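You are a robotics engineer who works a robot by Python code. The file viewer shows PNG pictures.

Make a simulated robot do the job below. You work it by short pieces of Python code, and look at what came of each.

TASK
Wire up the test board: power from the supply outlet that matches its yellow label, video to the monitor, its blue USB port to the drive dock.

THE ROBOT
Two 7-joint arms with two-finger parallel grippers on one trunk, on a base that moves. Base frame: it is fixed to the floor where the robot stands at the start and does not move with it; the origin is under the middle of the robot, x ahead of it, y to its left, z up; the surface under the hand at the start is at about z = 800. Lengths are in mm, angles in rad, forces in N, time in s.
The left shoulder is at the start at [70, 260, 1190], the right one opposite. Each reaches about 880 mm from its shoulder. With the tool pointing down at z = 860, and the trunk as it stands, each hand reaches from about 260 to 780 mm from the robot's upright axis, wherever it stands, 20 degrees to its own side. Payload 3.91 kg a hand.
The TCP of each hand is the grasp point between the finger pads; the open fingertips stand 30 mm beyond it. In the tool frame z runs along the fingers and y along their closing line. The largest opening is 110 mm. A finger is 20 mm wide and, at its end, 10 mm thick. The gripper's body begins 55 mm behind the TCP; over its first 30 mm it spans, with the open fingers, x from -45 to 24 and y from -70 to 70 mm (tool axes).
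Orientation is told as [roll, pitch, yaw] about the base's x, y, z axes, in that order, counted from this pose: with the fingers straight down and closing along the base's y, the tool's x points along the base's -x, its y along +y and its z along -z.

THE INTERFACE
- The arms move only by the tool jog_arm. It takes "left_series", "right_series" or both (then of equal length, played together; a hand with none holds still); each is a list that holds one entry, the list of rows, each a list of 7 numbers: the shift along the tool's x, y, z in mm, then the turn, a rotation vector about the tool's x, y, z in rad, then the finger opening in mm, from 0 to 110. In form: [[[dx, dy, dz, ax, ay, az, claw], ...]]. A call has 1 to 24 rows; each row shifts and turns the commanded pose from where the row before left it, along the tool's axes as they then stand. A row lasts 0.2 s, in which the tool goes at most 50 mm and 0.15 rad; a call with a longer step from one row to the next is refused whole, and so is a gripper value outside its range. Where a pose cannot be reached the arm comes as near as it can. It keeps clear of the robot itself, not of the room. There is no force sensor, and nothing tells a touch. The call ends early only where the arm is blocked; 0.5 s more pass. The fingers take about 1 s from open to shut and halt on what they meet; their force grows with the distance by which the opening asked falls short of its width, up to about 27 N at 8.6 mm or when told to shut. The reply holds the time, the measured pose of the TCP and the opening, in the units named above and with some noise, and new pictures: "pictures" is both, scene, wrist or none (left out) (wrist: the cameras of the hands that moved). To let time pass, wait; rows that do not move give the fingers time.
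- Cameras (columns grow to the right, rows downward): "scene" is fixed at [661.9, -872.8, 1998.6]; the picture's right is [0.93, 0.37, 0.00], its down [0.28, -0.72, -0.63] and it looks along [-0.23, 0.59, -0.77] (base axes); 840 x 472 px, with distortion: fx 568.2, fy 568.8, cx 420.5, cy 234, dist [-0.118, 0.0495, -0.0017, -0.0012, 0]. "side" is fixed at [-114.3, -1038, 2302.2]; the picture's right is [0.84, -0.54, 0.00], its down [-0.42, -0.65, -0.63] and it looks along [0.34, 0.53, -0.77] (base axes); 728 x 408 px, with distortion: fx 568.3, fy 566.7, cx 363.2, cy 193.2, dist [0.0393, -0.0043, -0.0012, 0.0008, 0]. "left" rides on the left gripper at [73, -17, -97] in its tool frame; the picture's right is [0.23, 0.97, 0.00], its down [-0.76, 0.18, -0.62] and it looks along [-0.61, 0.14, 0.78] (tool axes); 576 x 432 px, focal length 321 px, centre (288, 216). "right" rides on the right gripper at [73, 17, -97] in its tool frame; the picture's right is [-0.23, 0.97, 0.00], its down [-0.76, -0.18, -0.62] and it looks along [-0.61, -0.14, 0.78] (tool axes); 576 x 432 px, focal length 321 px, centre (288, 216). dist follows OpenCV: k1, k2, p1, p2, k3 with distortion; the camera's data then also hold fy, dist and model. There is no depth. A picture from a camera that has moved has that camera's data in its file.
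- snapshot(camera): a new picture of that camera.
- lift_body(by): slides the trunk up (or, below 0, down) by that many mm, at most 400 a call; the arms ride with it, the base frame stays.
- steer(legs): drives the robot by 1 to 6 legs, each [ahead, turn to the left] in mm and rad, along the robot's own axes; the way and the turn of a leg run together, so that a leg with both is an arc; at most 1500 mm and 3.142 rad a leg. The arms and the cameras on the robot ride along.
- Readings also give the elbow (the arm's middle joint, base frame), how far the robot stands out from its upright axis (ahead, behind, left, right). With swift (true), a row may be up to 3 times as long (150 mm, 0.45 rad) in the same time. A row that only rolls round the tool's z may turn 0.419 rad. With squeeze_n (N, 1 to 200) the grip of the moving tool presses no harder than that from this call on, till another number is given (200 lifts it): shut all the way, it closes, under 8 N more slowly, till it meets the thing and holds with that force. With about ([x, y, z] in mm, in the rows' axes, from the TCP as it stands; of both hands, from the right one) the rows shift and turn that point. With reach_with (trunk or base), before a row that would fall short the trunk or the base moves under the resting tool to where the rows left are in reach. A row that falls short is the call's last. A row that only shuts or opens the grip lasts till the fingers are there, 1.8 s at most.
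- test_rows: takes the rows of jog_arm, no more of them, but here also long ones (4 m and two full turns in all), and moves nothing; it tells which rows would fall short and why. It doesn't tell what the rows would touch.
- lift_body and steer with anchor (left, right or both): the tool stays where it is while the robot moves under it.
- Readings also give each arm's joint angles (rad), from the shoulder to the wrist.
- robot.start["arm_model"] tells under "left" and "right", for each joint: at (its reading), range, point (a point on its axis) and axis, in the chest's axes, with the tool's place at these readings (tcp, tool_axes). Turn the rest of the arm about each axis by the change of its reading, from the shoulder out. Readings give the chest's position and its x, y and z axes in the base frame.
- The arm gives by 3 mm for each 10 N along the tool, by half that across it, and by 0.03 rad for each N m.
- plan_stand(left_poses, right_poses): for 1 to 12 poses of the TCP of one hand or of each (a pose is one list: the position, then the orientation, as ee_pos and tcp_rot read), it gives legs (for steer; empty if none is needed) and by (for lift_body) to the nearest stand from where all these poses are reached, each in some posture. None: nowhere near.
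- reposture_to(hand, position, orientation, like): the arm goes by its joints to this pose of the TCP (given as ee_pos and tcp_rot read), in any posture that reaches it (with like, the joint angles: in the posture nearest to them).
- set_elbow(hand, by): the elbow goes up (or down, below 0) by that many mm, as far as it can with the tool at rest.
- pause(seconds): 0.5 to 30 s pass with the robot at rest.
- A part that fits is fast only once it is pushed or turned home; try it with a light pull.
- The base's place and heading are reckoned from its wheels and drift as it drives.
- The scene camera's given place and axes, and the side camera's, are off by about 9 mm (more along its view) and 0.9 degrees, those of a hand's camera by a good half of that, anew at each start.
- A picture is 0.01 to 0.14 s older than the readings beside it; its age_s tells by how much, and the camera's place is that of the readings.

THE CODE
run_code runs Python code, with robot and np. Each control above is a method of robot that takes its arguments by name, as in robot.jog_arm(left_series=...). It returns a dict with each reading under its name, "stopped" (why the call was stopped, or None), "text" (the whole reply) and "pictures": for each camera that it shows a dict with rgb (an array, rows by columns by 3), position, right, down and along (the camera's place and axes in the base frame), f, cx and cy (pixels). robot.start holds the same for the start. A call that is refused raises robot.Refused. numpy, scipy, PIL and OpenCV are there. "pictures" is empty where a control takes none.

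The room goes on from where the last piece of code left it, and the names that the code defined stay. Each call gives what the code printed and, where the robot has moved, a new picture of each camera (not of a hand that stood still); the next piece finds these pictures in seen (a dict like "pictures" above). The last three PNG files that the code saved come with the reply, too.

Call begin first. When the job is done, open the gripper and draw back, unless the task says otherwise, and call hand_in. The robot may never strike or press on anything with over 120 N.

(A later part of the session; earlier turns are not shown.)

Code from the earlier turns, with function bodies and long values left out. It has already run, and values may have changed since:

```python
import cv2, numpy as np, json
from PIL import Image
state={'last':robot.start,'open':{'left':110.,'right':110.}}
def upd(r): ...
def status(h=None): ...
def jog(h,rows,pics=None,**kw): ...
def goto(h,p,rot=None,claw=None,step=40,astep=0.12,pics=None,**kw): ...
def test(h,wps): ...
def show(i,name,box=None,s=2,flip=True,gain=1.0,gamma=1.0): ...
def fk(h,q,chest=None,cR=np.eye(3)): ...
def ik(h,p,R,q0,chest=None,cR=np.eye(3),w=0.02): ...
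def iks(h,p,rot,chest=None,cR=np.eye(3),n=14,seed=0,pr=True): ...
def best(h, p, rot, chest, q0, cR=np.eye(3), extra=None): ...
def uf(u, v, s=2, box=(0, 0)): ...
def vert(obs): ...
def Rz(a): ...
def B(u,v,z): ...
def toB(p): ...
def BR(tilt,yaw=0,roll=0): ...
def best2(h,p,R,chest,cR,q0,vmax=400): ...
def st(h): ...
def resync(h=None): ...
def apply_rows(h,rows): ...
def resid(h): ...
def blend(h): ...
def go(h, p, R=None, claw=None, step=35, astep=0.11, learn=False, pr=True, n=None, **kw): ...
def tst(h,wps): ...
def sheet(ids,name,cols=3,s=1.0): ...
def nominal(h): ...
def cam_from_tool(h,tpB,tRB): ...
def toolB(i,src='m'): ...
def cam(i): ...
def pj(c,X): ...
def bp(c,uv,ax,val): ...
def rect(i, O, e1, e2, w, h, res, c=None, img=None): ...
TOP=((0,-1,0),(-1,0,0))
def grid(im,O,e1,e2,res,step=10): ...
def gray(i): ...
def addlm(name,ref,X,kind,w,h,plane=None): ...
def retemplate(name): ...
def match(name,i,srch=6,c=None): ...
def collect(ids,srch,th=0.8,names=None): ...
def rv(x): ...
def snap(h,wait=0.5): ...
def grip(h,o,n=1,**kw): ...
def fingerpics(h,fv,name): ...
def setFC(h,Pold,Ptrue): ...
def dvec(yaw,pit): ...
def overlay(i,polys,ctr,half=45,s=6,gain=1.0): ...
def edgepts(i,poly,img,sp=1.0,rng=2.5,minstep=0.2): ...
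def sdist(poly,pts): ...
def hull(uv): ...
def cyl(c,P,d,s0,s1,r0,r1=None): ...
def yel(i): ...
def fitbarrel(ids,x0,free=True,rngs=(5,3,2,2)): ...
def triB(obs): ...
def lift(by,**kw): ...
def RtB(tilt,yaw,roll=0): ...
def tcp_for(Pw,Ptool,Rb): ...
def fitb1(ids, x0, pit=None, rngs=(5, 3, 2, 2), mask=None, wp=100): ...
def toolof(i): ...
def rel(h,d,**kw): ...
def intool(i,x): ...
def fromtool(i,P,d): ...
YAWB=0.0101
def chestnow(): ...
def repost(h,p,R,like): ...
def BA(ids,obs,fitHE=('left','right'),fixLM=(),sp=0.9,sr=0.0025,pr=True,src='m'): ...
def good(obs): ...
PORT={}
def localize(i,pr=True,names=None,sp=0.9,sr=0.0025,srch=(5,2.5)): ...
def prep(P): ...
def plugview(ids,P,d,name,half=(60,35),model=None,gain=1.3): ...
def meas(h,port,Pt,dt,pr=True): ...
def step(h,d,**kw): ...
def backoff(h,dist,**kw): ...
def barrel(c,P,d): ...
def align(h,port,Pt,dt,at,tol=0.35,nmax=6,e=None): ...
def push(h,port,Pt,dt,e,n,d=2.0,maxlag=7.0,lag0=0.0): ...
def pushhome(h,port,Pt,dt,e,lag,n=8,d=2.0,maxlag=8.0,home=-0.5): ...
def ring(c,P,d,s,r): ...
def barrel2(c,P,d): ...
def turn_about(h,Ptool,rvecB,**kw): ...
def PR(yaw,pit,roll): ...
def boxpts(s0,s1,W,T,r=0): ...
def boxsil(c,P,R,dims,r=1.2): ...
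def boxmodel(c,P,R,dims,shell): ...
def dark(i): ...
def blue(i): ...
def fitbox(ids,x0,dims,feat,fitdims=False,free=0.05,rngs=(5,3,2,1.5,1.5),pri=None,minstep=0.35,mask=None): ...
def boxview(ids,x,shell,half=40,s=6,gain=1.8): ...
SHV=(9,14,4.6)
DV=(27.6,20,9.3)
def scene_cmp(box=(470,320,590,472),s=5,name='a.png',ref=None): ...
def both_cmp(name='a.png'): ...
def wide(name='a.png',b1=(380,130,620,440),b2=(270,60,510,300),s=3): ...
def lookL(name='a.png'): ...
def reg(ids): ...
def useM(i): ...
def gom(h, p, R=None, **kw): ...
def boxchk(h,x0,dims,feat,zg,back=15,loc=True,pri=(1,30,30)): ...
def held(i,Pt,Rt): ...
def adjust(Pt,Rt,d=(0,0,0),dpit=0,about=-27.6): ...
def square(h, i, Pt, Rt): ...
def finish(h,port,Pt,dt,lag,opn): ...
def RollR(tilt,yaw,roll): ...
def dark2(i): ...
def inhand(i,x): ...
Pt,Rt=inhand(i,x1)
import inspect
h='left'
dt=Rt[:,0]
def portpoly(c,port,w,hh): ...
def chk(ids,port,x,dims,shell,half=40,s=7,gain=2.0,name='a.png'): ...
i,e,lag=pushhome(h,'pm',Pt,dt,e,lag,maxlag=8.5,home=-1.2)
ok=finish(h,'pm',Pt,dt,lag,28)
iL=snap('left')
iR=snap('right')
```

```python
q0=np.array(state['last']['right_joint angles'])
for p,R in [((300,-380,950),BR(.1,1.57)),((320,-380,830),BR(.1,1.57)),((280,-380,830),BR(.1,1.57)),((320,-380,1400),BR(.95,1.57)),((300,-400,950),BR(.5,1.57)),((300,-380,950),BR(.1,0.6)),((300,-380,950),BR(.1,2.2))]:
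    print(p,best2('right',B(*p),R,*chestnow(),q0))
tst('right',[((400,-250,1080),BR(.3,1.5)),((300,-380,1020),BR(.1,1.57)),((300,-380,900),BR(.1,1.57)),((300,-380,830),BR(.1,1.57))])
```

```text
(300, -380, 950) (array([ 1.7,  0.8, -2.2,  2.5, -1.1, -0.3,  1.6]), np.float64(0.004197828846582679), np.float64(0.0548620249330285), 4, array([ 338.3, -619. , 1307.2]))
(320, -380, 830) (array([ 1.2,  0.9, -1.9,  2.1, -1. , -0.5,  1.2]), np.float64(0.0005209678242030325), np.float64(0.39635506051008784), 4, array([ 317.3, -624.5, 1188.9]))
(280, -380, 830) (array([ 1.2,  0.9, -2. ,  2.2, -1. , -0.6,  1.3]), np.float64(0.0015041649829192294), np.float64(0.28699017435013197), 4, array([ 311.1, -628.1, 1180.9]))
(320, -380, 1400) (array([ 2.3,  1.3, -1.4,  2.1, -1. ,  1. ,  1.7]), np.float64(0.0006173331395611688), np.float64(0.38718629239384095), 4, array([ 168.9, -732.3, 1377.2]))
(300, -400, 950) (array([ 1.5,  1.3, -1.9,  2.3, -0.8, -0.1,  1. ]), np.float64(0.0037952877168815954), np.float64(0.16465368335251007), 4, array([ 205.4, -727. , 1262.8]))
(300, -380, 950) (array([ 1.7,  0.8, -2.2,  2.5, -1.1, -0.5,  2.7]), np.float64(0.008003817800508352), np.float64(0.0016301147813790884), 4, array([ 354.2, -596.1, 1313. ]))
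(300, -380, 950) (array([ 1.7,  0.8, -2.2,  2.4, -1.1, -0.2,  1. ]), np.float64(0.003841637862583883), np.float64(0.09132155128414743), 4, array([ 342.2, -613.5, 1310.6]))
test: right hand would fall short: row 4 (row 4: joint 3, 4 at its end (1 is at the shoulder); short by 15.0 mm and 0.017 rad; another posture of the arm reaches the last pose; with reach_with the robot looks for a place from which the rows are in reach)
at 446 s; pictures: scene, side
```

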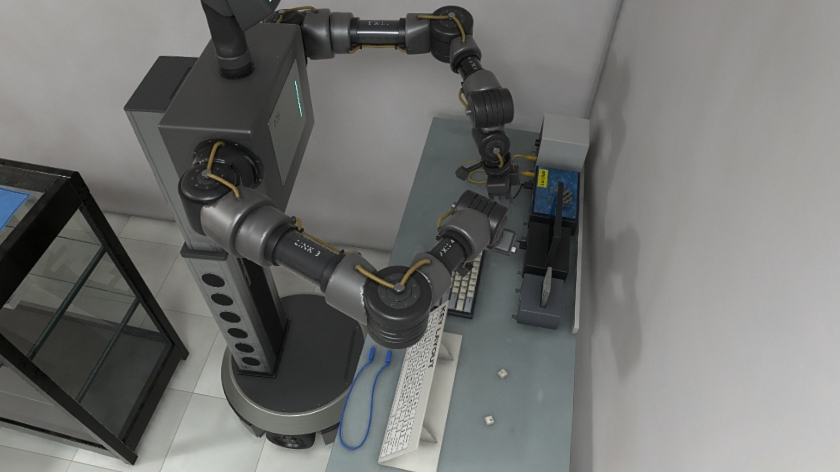

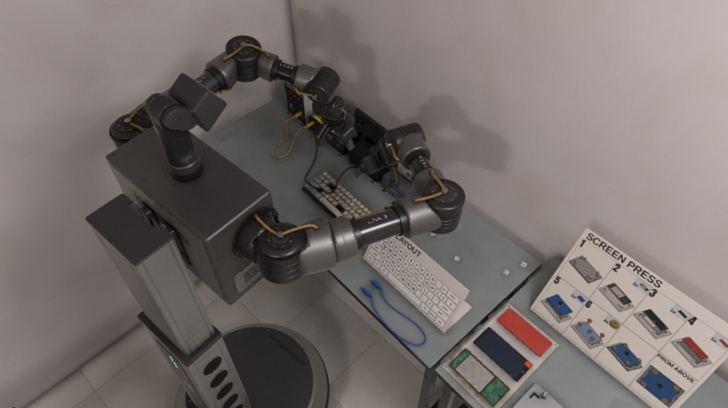

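```python
print({k:v for k,v in state['last'].items() if k not in('pictures','text')})
r=upd(robot.steer(legs=[[-110,0]]));print(r['stopped']);resync();st('left');st('right')
print({k:v for k,v in r.items() if 'base' in k or 'stand' in k})
tst('right',[((360,-250,1080),BR(.3,1.5)),((300,-380,1020),BR(.1,1.57)),((300,-380,900),BR(.1,1.57)),((300,-380,830),BR(.1,1.57))])
```

```text
{'stopped': None, 't': 446.1, 'left_ee_pos': [529.4, 87.3, 1004.3], 'left_tcp_rot': [0.002, -0.32, 0.17], 'left_opening': 27.7, 'left_joint angles': [1.625, 0.152, -1.775, 1.44, -1.262, -0.216, 2.738], 'left_elbow': [310.9, 255.4, 1302.9], 'right_ee_pos': [534.3, -78.0, 1033.2], 'right_tcp_rot': [0.005, -0.549, 1.56], 'right_opening': 100.0, 'right_joint angles': [1.504, 0.545, -1.562, 1.709, -1.007, 0.01, 1.445], 'right_elbow': [471.9, -445.7, 1266.1], "right joints allow a turn about the tool's z of": [1.571, -4.712], 'trunk travel left (down, up)': [-798.0, 142.0], 'robot x, y, heading': [-38.0, -143.6, 0.29], 'stands out': [638.0, 284.0, 357.0, 495.0], 'chest position': [-38.5, -145.5, 1288.4], 'chest axes': [[0.96, 0.28, 0.0001], [-0.28, 0.96, 0.0], [-0.0001, 0.0, 1.0]]}
None
left B [ 433.   -15.1 1003.1] rpy [0.004, -0.317, 0.006] open 27.7 elbowB [ 242.6  189.  1303.3] q [1.62, 0.15, -1.77, 1.44, -1.26, -0.22, 2.74] chestz 1289.0 t 448.0
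right B [ 409.7 -179.  1031. ] rpy [0.006, -0.549, 1.39] open 100.0 elbowB [ 288.7 -529.4 1267.2] q [1.5, 0.55, -1.56, 1.71, -1.01, 0.01, 1.44] chestz 1289.0 t 448.0
{'stands out': [640.0, 284.0, 357.0, 495.0]}
test: every row is in reach
at 448 s; pictures: scene, right, left, side
```

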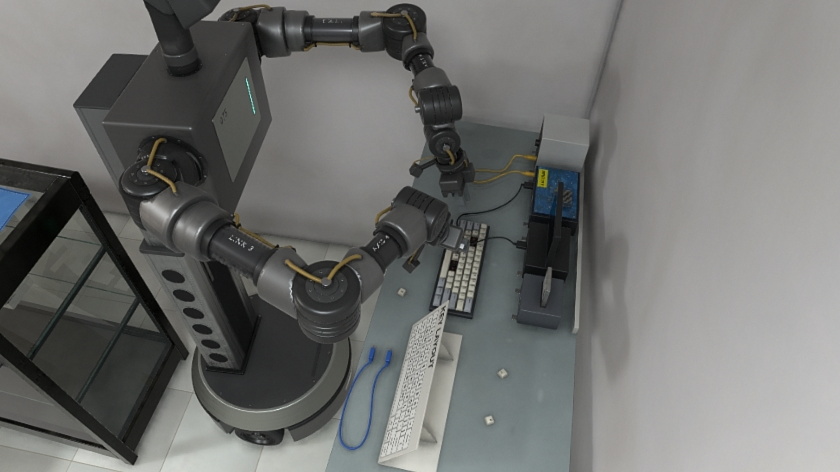

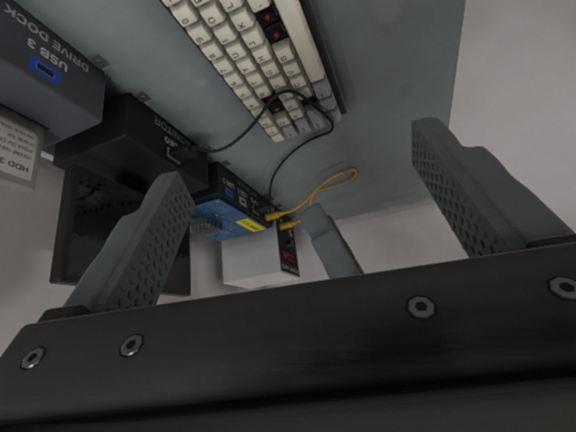

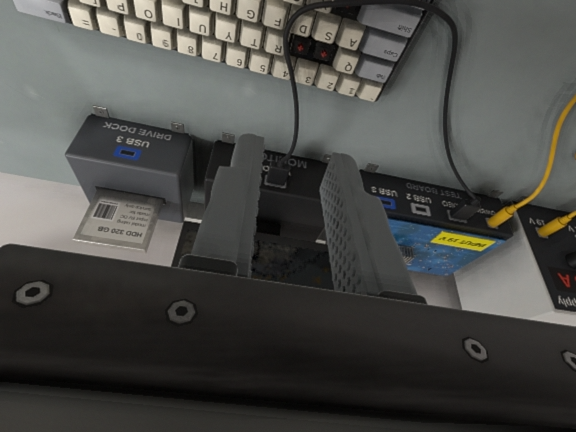

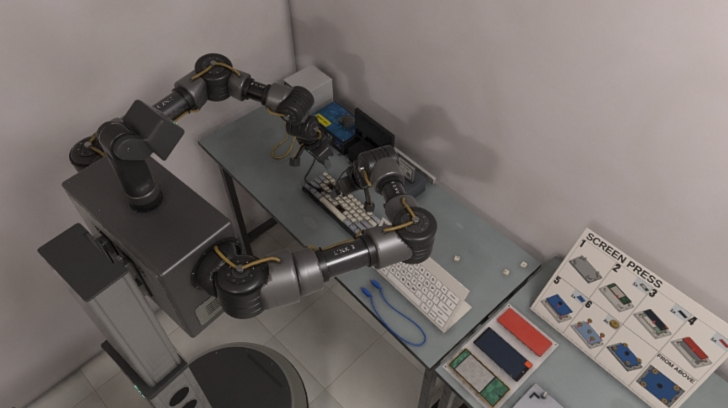

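```python
iL=snap('left');localize(iL,srch=(12,5,2.5),sp=8,sr=.02);iR=snap('right');localize(iR,srch=(12,5,2.5),sp=8,sr=.02);reg([iL])
h='right'
gom(h,(360,-250,1070),BR(.3,1.5),claw=60)
gom(h,(285,-380,1020),BR(.1,1.57))
i1=snap(h)
gom(h,(270,-380,920),BR(.1,1.57))
i2=snap(h)
sheet([i1,i2],'a.png',cols=2,s=1.3)
```

```text
loc 191 left ['pu2', 'pd', 'tD', 'tD1', 'tD2'] maxerr 0.03 d [-2.1 -0.1 -0.1] [-0.3 -2.3 -0. ]
 loc 192 right ['pd', 'tD', 'tD1'] maxerr 0.03 d [-2.   0.8  0.2] [-5.7 -1.4 -0.8]
WOFF yaw 0.0058 shift at hand [-2.3  1.8 -0. ] [5.8]
right cmd [ 360.9 -251.4 1070. ] res [ 1.1  1.  -0.6] mrad [4.1 1.6 0.4] open 60.1 elb [ 277.3 -554.2 1325.8] q [1.67, 0.61, -1.62, 1.89, -1.25, 0.11, 1.5] cz 1295.4
right cmd [ 285.2 -380.9 1020. ] res [-2.7 -1.5 -2. ] mrad [ 6.  -0.   0.8] open 60.1 elb [ 225.2 -627.9 1338.6] q [1.8, 0.84, -1.93, 2.22, -1.23, 0.02, 1.48] cz 1288.6
right cmd [ 270.2 -380.8  920. ] res [-1.7  0.2 -1. ] mrad [ 1.  -1.   0.7] open 60.1 elb [ 238.5 -618.1 1271.6] q [1.55, 0.81, -2.0, 2.13, -1.1, -0.23, 1.38] cz 1292.5
at 454 s; pictures: scene, right, side, a.png
```

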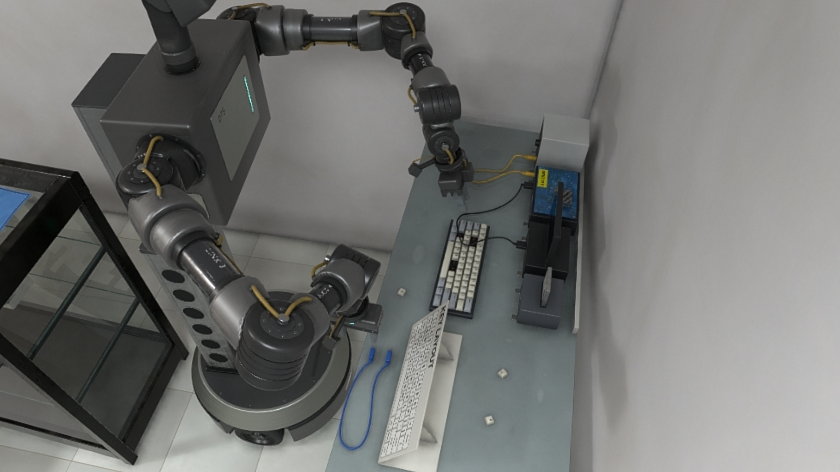

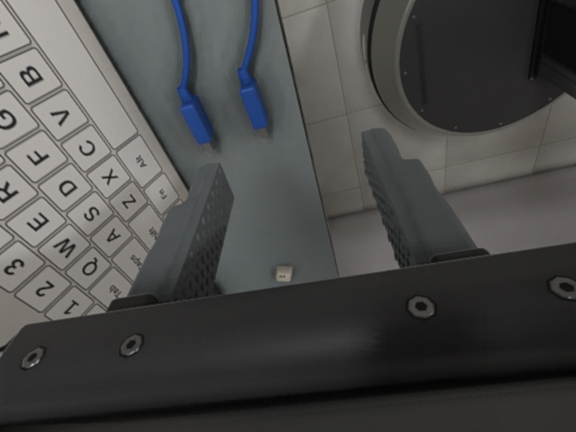

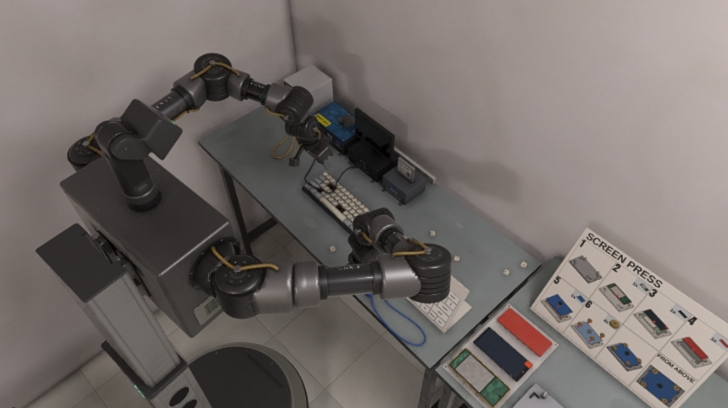

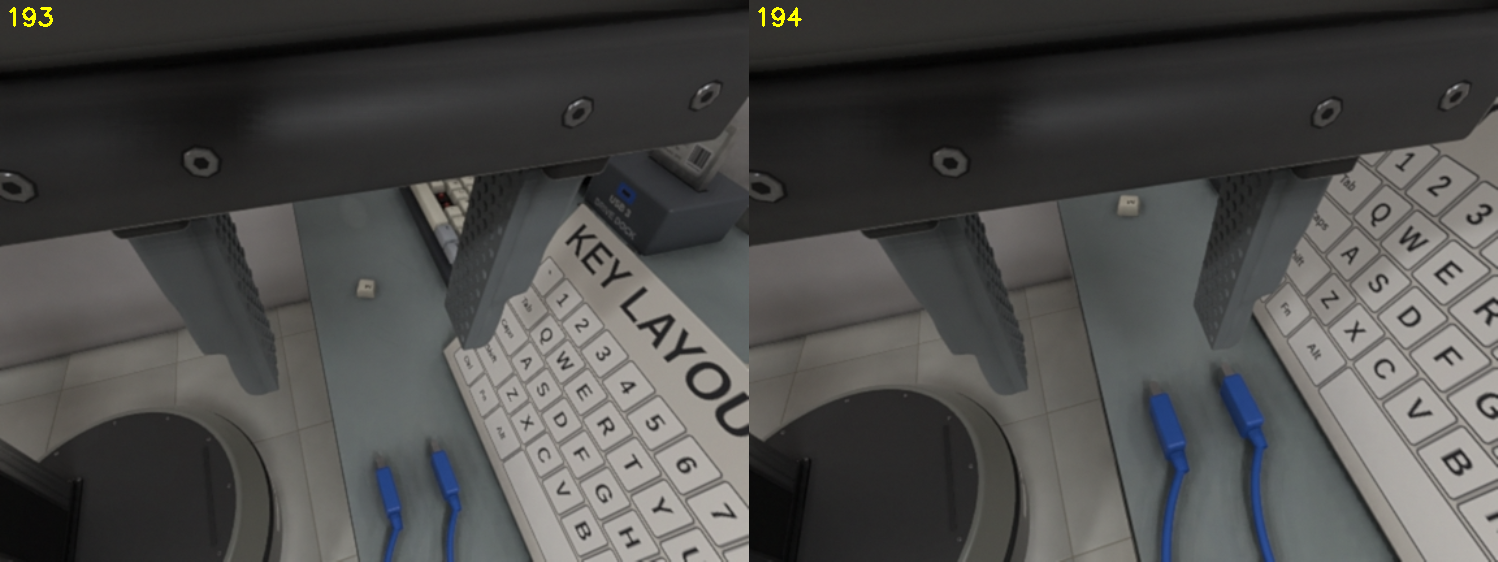

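```python
gom(h,(270,-410,875),BR(.1,1.57));i3=snap(h)
gom(h,(225,-410,875),BR(.1,1.57));i4=snap(h)
gom(h,(290,-405,875),BR(.1,1.57));i5=snap(h)
ims=[]
for i in (i3,i4,i5):
    O=[305,-385,808];im=rect(i,O,*TOP,110,110,0.22);ims.append(grid(np.clip(im*1.4,0,255).astype(np.uint8),O,*TOP,0.22))
Image.fromarray(np.hstack(ims)).save('a.png');sheet([i3,i4,i5],'b.png')
```

```text
right cmd [ 270.  -410.8  875. ] res [-1.8  3.2  1.3] mrad [ 3.  -1.   0.7] open 60.1 elb [ 220.3 -637.3 1247. ] q [1.45, 0.87, -2.02, 2.04, -1.01, -0.28, 1.21] cz 1292.4
right cmd [ 225.  -410.6  875. ] res [-3.2  2.8  2.3] mrad [ 1.  -3.   0.5] open 60.1 elb [ 211.5 -649.6 1239.5] q [1.42, 0.9, -2.03, 2.19, -1.03, -0.39, 1.3] cz 1292.4
right cmd [ 290.  -405.9  875. ] res [-1.9  2.9  3. ] mrad [0.  1.  2.9] open 60.1 elb [ 227.3 -631.9 1243.5] q [1.44, 0.85, -1.98, 1.98, -1.04, -0.24, 1.19] cz 1292.4
at 458 s; pictures: scene, right, side, a.png, b.png
```

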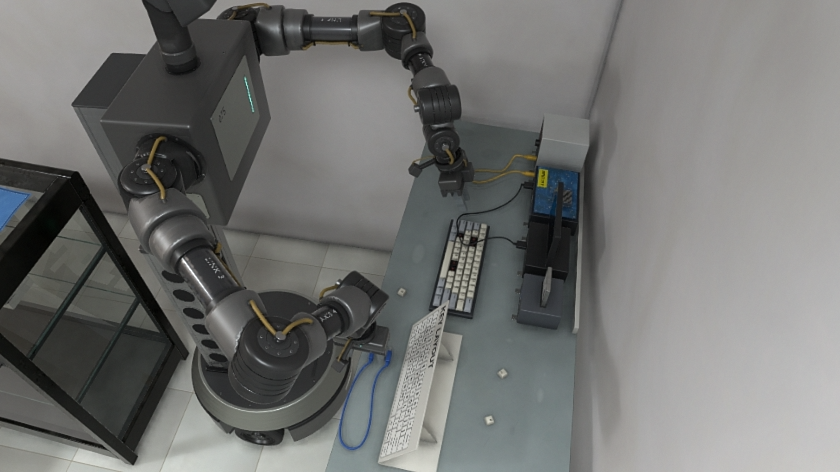

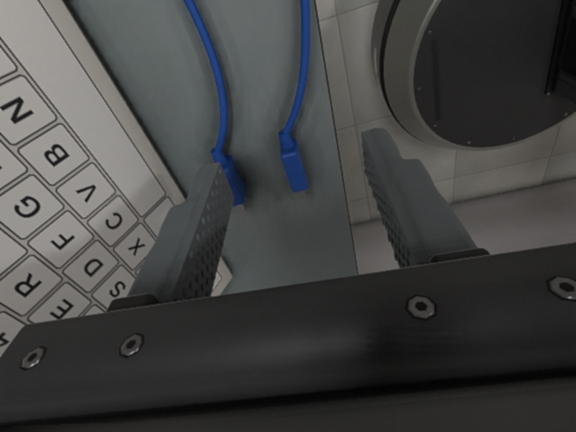

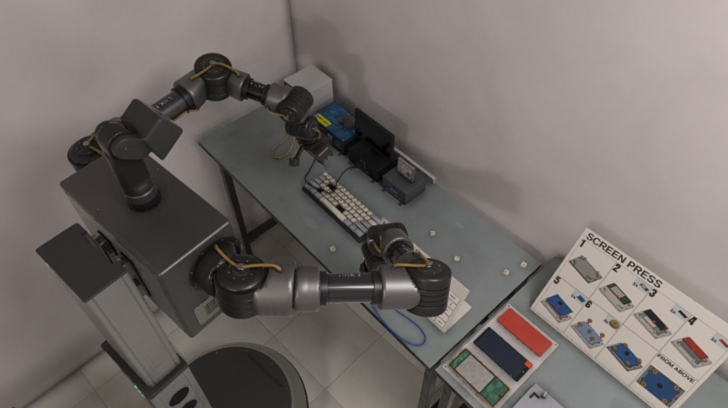

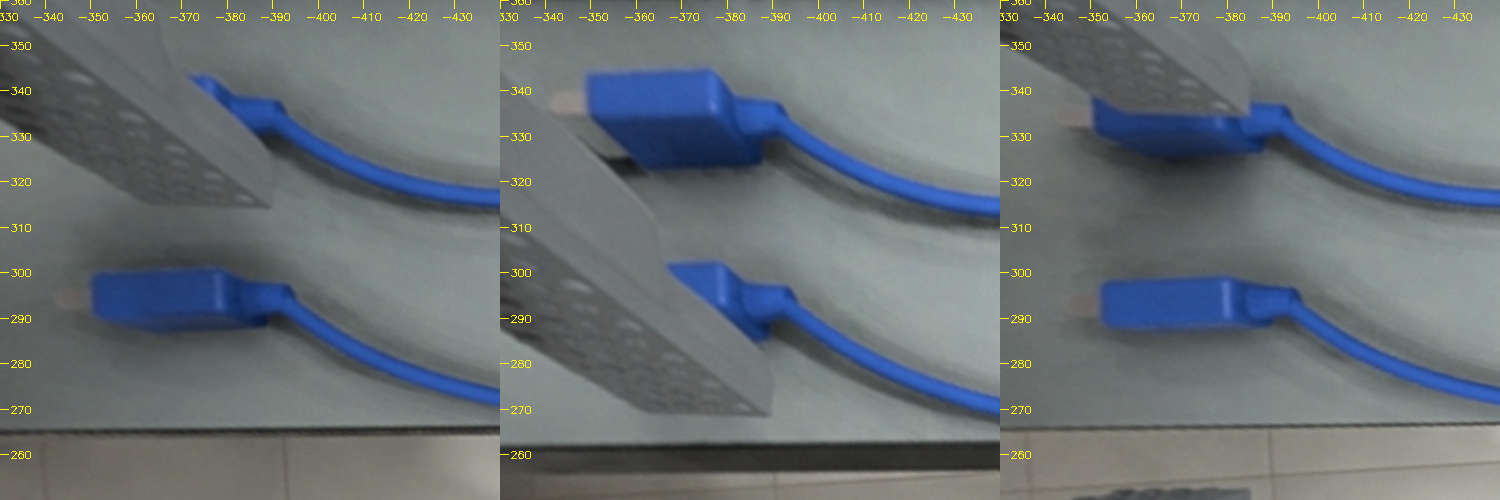

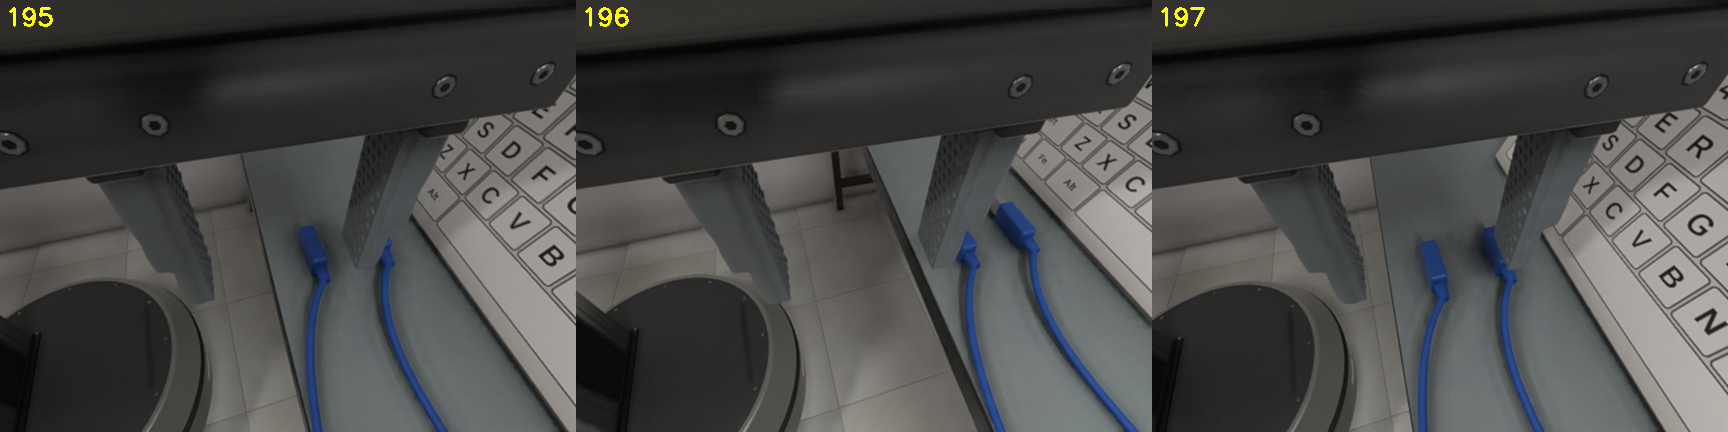

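```python
xa,ea,na=fitbox([i1,i2,i3,i5],[293,-357,809,1.58,0,1.57],(27,17,9),blue,fitdims=True,free=0.5)
print(np.round(xa[:9],3).tolist(),ea,na,xa[9:])
xb,eb,nb=fitbox([i1,i2,i4],[333,-356,809,1.58,0,1.57],xa[6:9],blue,fitdims=True,free=0.5)
print(np.round(xb[:9],3).tolist(),eb,nb,xb[9:])
SHU=(9,12,4.5)
a=boxview([i1,i2,i3,i5],xa,SHU,half=36,s=5,gain=1.3);b=boxview([i1,i2,i4],xb,SHU,half=36,s=5,gain=1.3)
b=np.hstack([b,b[:,:a.shape[1]-b.shape[1]]*0])
Image.fromarray(np.vstack([a,b])).save('a.png')
```

```text
[292.56, -359.133, 809.288, 1.608, -0.013, 1.532, 27.004, 15.841, 9.241] 0.027992571975508085 [88, 82, 73, 119] [ 0.6  0.2  0.1 -0.2 -1.1 -0.3  0.1  0.1  1.4 -0.1 -0.1 -0.1]
[332.059, -356.974, 808.639, 1.615, 0.01, 1.537, 26.955, 17.233, 9.111] 0.02786380631212637 [87, 92, 62] [ 1.1  0.   0.  -0.1 -1.6 -0.  -0.1  0.4  0. ]
at 458 s; pictures: a.png
```

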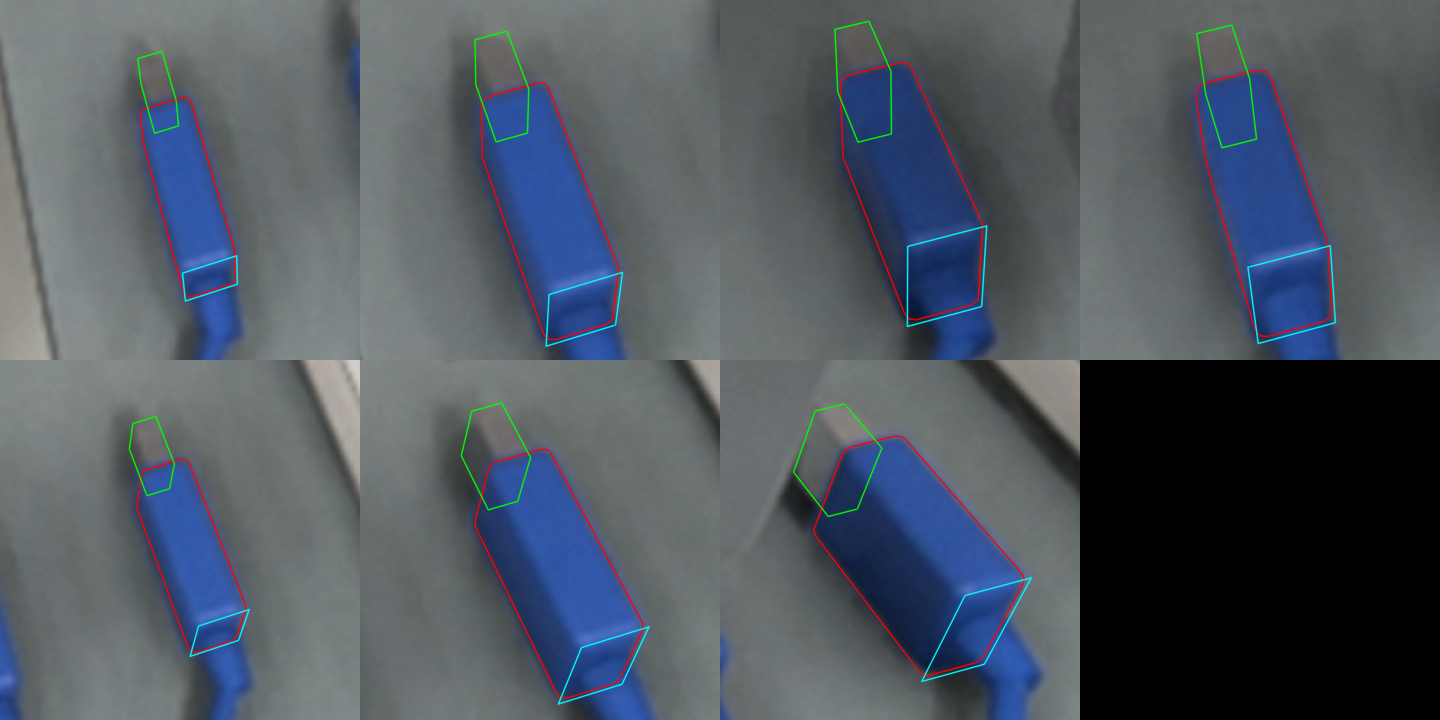

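```python
DU=(27.2,17.5,9.2)
xa,ea,na=fitbox([i2,i3,i5],np.r_[xa[:3],1.61,0,1.57],DU,blue,free=0.5,pri=(1,30,30));print(np.round(xa[:6],3).tolist())
ax=PR(*xa[3:6])[:,0];G=xa[:3]-14.5*ax;G[2]=809.5
Rg=BR(.1,xa[3]);zg=25
P=tcp_for(G,[0,0,zg],Rg);print(P)
gom(h,P+[0,0,35],Rg,claw=27,step=15)
i,x,d,d0=boxchk(h,xa,DU,blue,zg,back=14.5,loc=False)
show(i,'a.png',box=(130,120,480,400),s=3,gain=1.3)
```

```text
[292.778, -357.97, 806.929, 1.613, -0.005, 1.526]
[ 293.5 -375.   834.4]
right cmd [ 293.7 -375.9  869.4] res [-0.2  2.8  1.2] mrad [ 1.   1.  -0.4] open 27.0 elb [ 244.  -605.5 1238.4] q [1.42, 0.76, -1.96, 1.94, -1.04, -0.24, 1.2] cz 1292.8
[292.825, -358.559, 806.789, 1.615, -0.004, 1.557] [143] need [  0.56  -3.19 -38.89] by map [  0.49  -2.6  -38.72] corner z 839.7
at 459 s; pictures: scene, right, side, a.png
```

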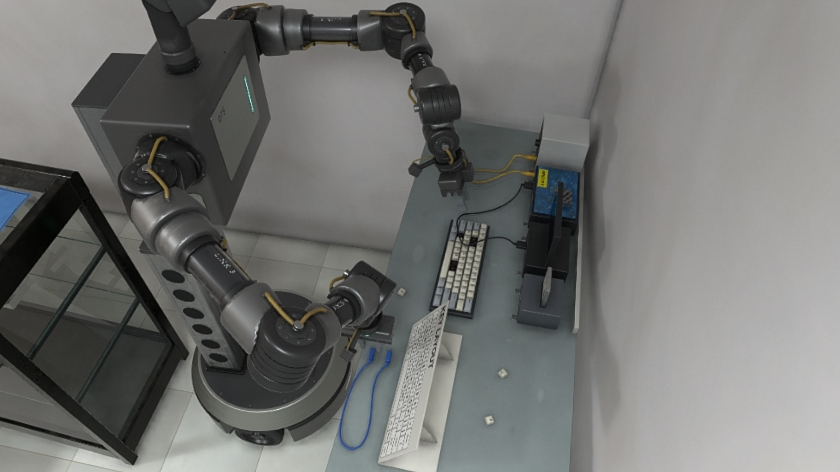

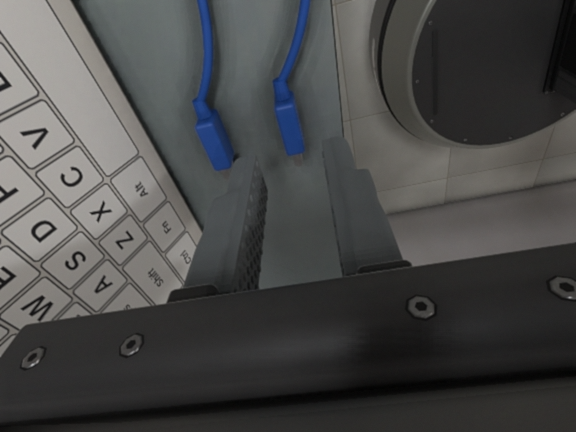

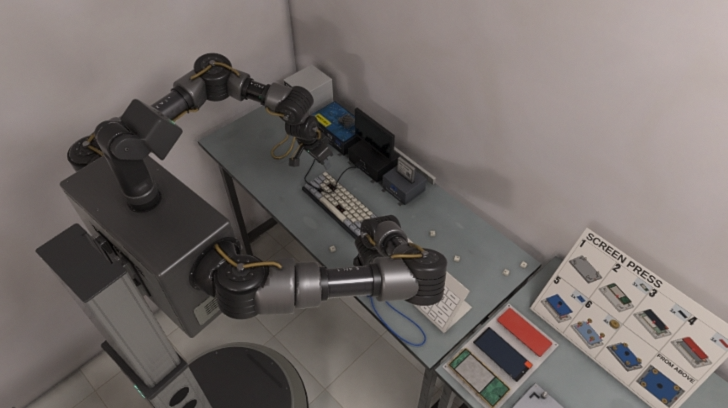

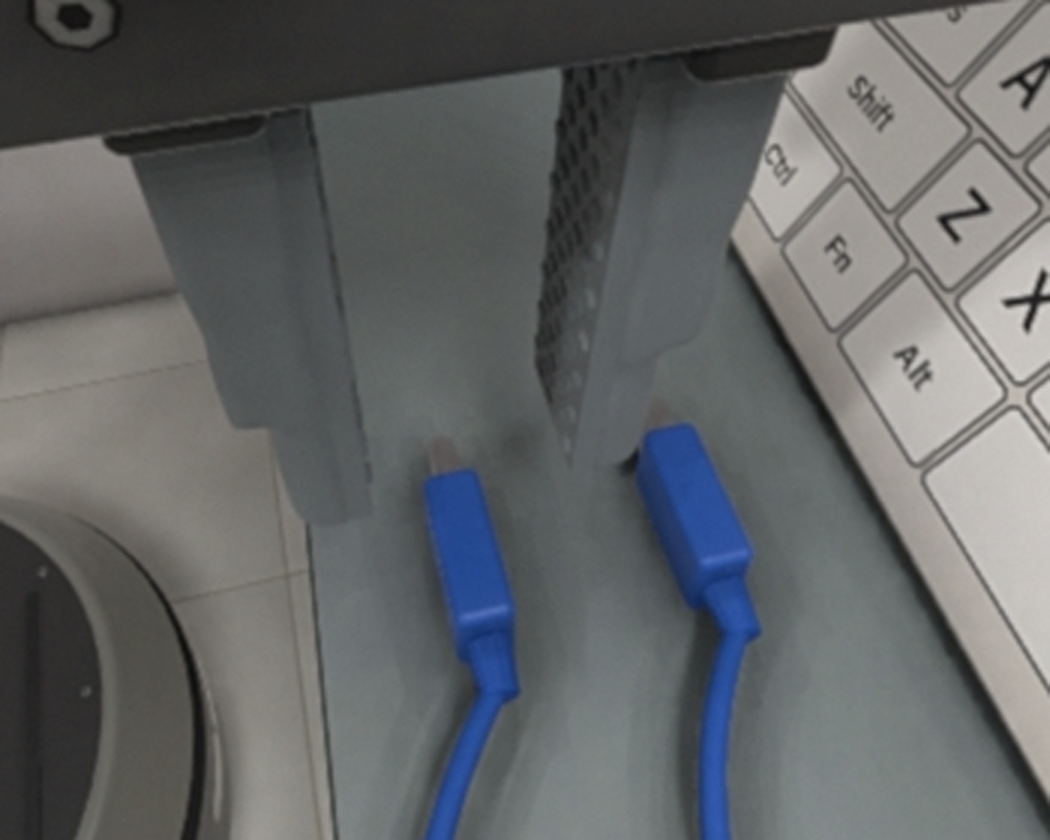

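```python
rel(h,[0.5,-2.5,-24],step=10)
x0=np.r_[xa[:2],808.5,xa[3],0,1.57]
i,x,d,d0=boxchk(h,x0,(27.2,17,9.2),blue,zg,back=14.5,loc=False)
tp,tR=toolof(i);g=tp+tR@[0,0,zg];print(g)
rel(h,[d[0],np.clip(d0[1],-3,3),809.0-g[2]],step=5)
i,x,d,d0=boxchk(h,x0,(27.2,17,9.2),blue,zg,back=14.5,loc=False)
show(i,'a.png',box=(130,120,480,400),s=3,gain=1.3)
```

```text
right cmd [ 294.2 -378.4  845.4] res [ 0.6  1.  -0.3] mrad [ 1.   1.  -0.4] open 27.0 elb [ 241.8 -604.2 1220.4] q [1.36, 0.76, -1.97, 1.89, -1.0, -0.26, 1.14] cz 1292.8
[292.92, -358.148, 805.646, 1.614, -0.001, 1.563] [132] need [ -1.13   1.25 -14.47] by map [ -1.29   1.43 -11.63] corner z 814.1
[ 294.7 -373.9  820.1]
right cmd [ 293.1 -377.   834.2] res [-2.3  2.3 -0.4] mrad [1.  1.  0.6] open 27.0 elb [ 244.  -600.3 1211.1] q [1.34, 0.74, -1.97, 1.87, -0.98, -0.28, 1.13] cz 1292.8
[292.408, -356.398, 804.771, 1.614, 0.006, 1.53] [113] need [ 2.5   0.42 -3.94] by map [ 2.85 -1.16 -0.13] corner z 802.6
at 463 s; pictures: scene, right, side, a.png
```

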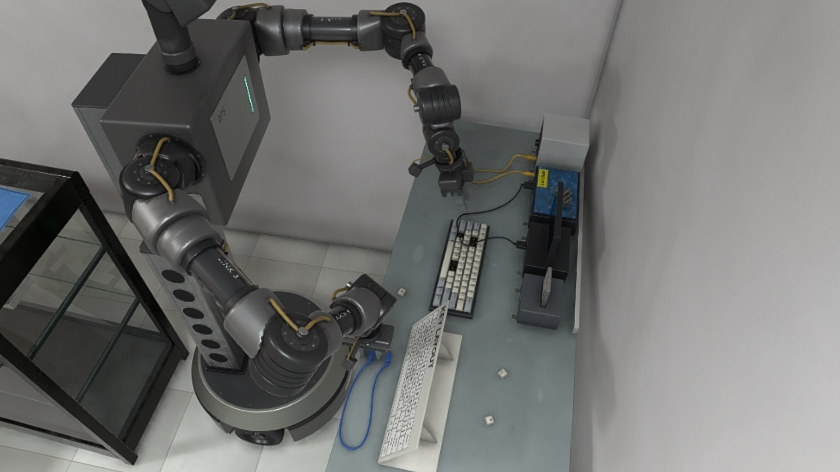

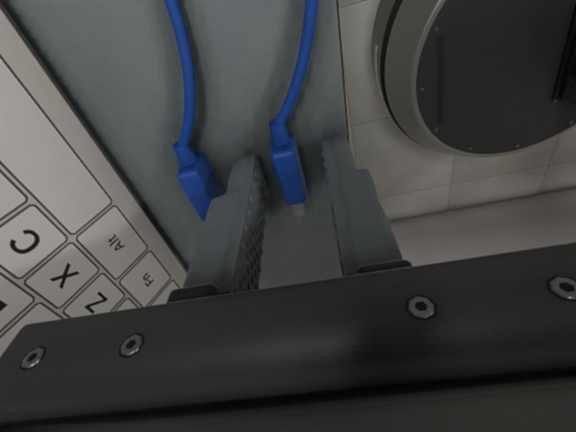

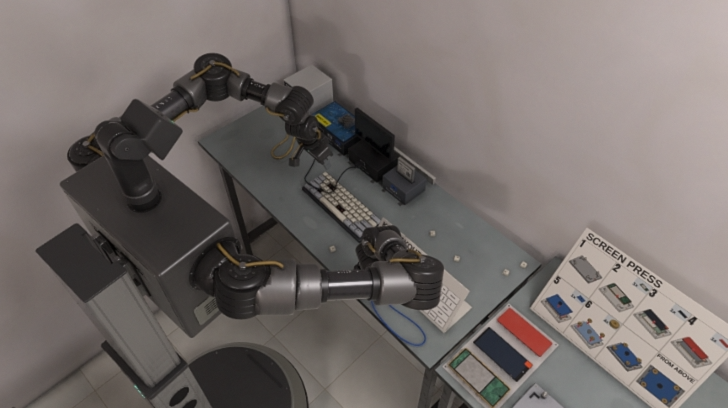

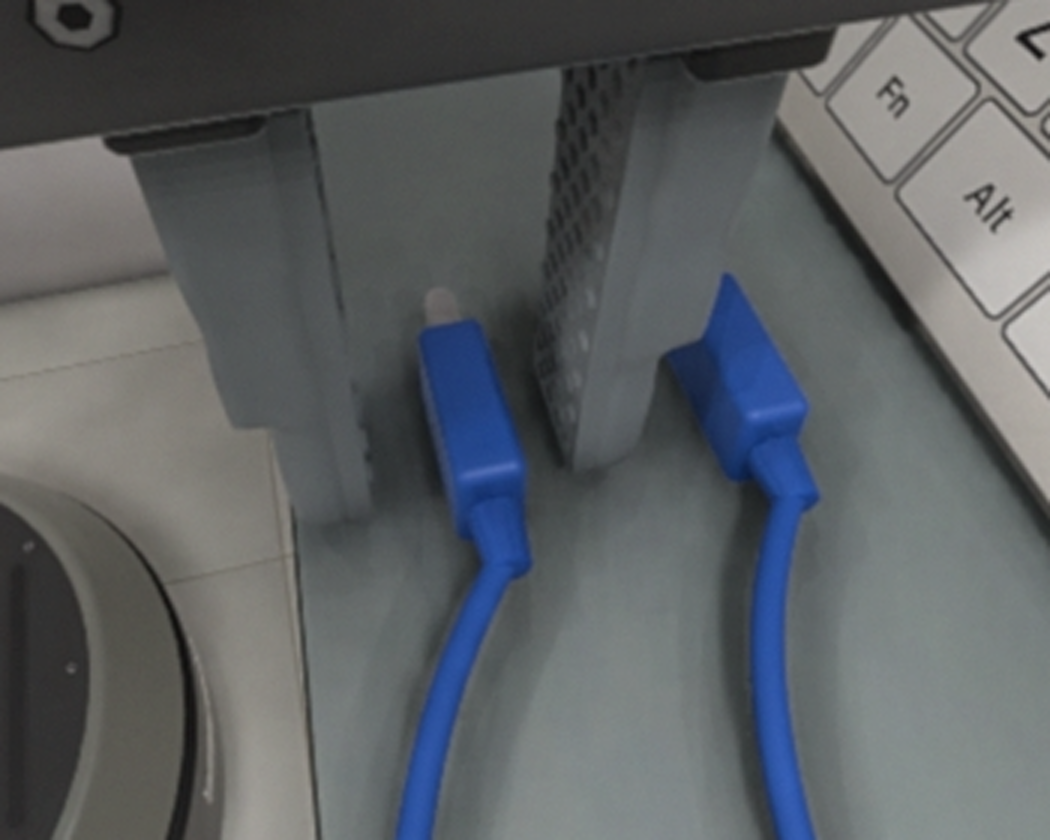

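```python
rel(h,[1.8,-0.8,0],step=3)
grip(h,12);grip(h,0)
i=snap(h);show(i,'a.png',box=(130,120,480,400),s=3,gain=1.3)
rel(h,[0,0,40],step=8)
i=snap(h);show(i,'b.png',box=(130,120,480,400),s=3,gain=1.3)
tst(h,[((300,-420,1000),BR(.45,1.6)),((300,-440,1150),BR(.8,1.6)),((300,-440,1400),BR(.95,1.57))])
```

```text
right cmd [ 294.9 -377.8  834.2] res [-2.1  1.3  1.5] mrad [ 1.   1.  -0.4] open 27.0 elb [ 237.8 -602.2 1211.6] q [1.34, 0.75, -1.97, 1.86, -0.98, -0.28, 1.12] cz 1292.8
right opening 12.2
right opening 9.2
right cmd [ 294.9 -377.8  874.2] res [-2.7  1.7  2.4] mrad [ 1.   1.  -0.4] open 9.2 elb [ 243.2 -609.2 1238.1] q [1.42, 0.78, -1.94, 1.95, -1.06, -0.24, 1.2] cz 1292.8
test: every row is in reach
at 467 s; pictures: scene, right, side, a.png, b.png
```

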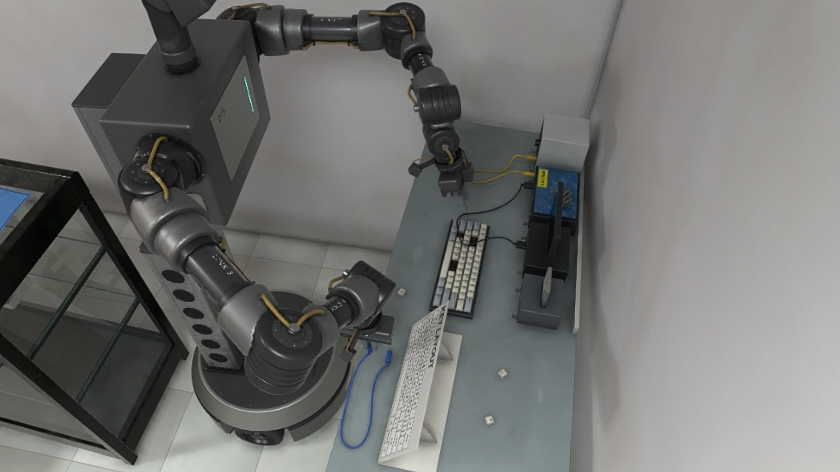

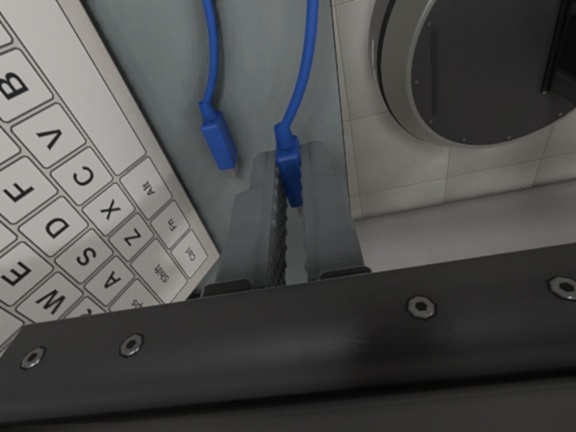

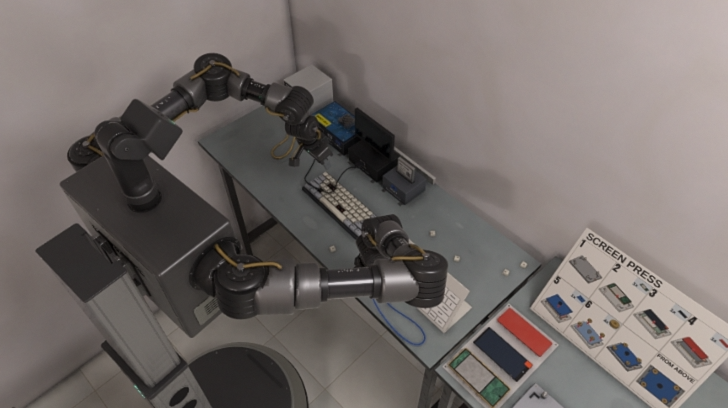

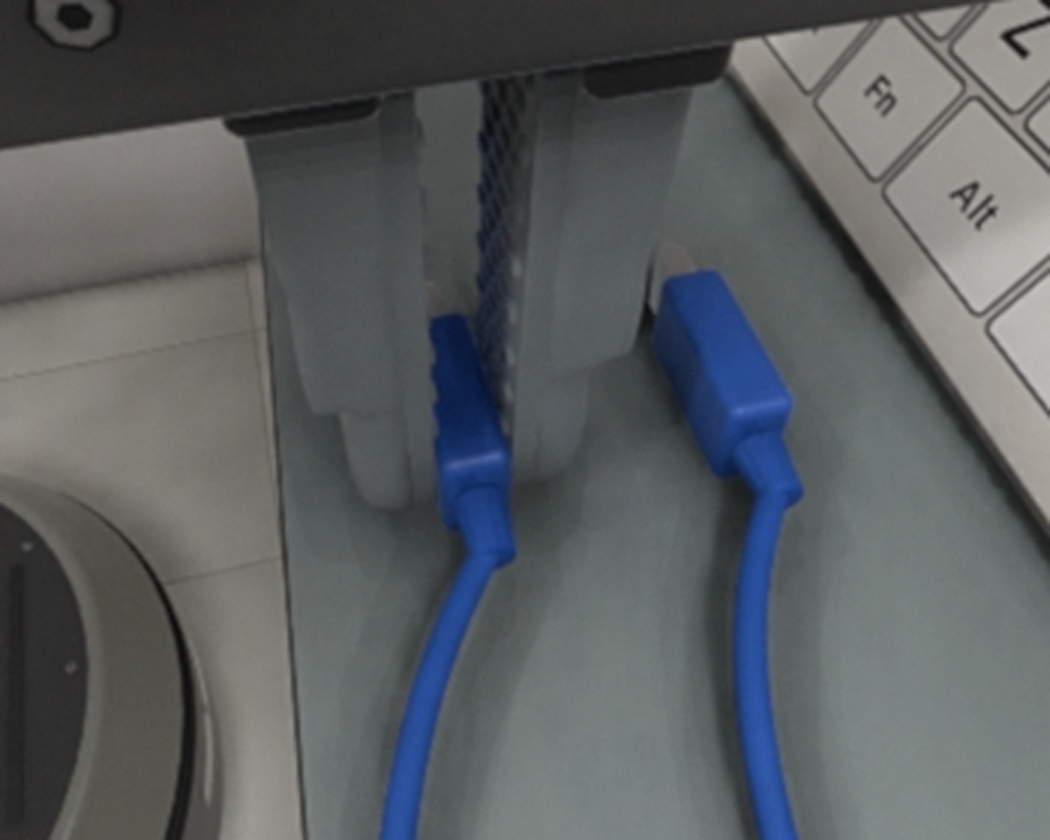

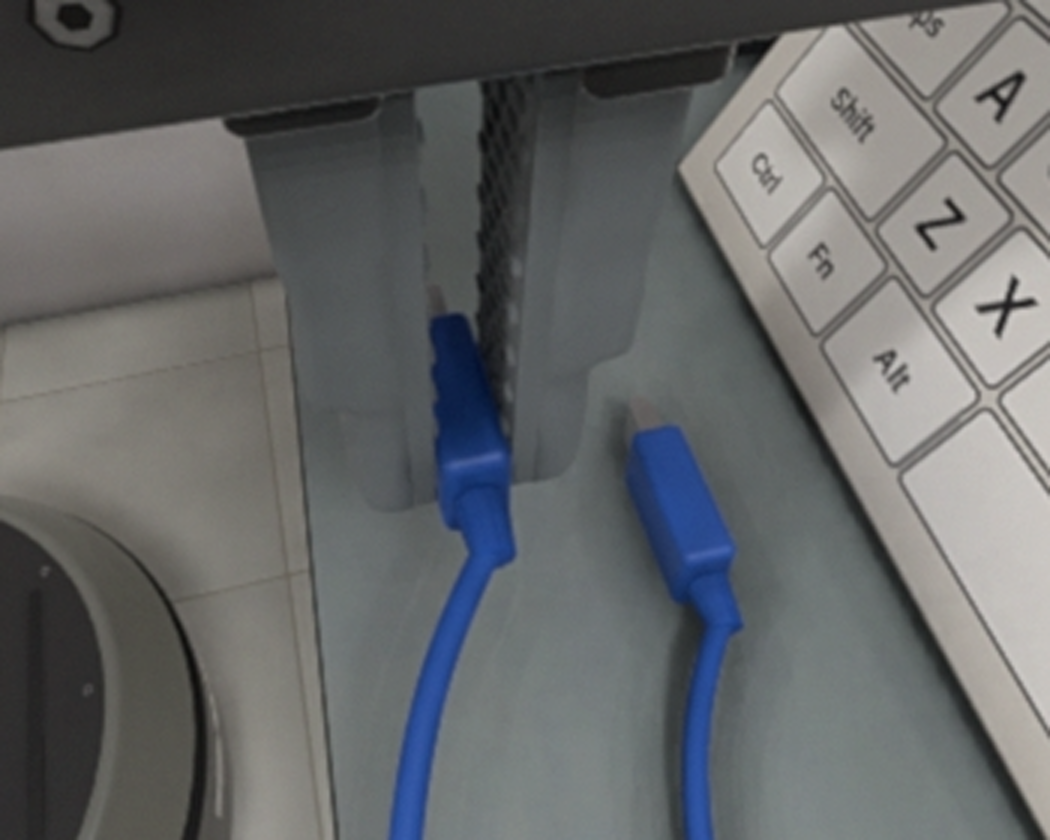

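```python
go(h,(295,-415,1000),BR(.45,1.6),step=12,astep=.04)
wide('a.png',b1=(280,250,500,472),b2=(300,170,500,370))
go(h,(295,-440,1130),BR(.8,1.6),step=12,astep=.04)
wide('b.png',b1=(280,250,500,472),b2=(300,170,500,370))
```

```text
right cmd [ 295. -415. 1000.] res [-3.4  0.1  2.4] mrad [0.9 2.7 4.3] open 9.2 elb [ 146.7 -708.8 1286.4] q [1.57, 1.15, -1.76, 2.09, -1.02, 0.14, 1.02] cz 1291.9
right cmd [ 295. -440. 1130.] res [-5.3  1.4  0. ] mrad [-1.1  3.5 -0.4] open 9.2 elb [  75.  -751.8 1298. ] q [1.68, 1.37, -1.55, 2.06, -1.02, 0.6, 1.0] cz 1287.2
at 473 s; pictures: scene, right, side, a.png, b.png
```

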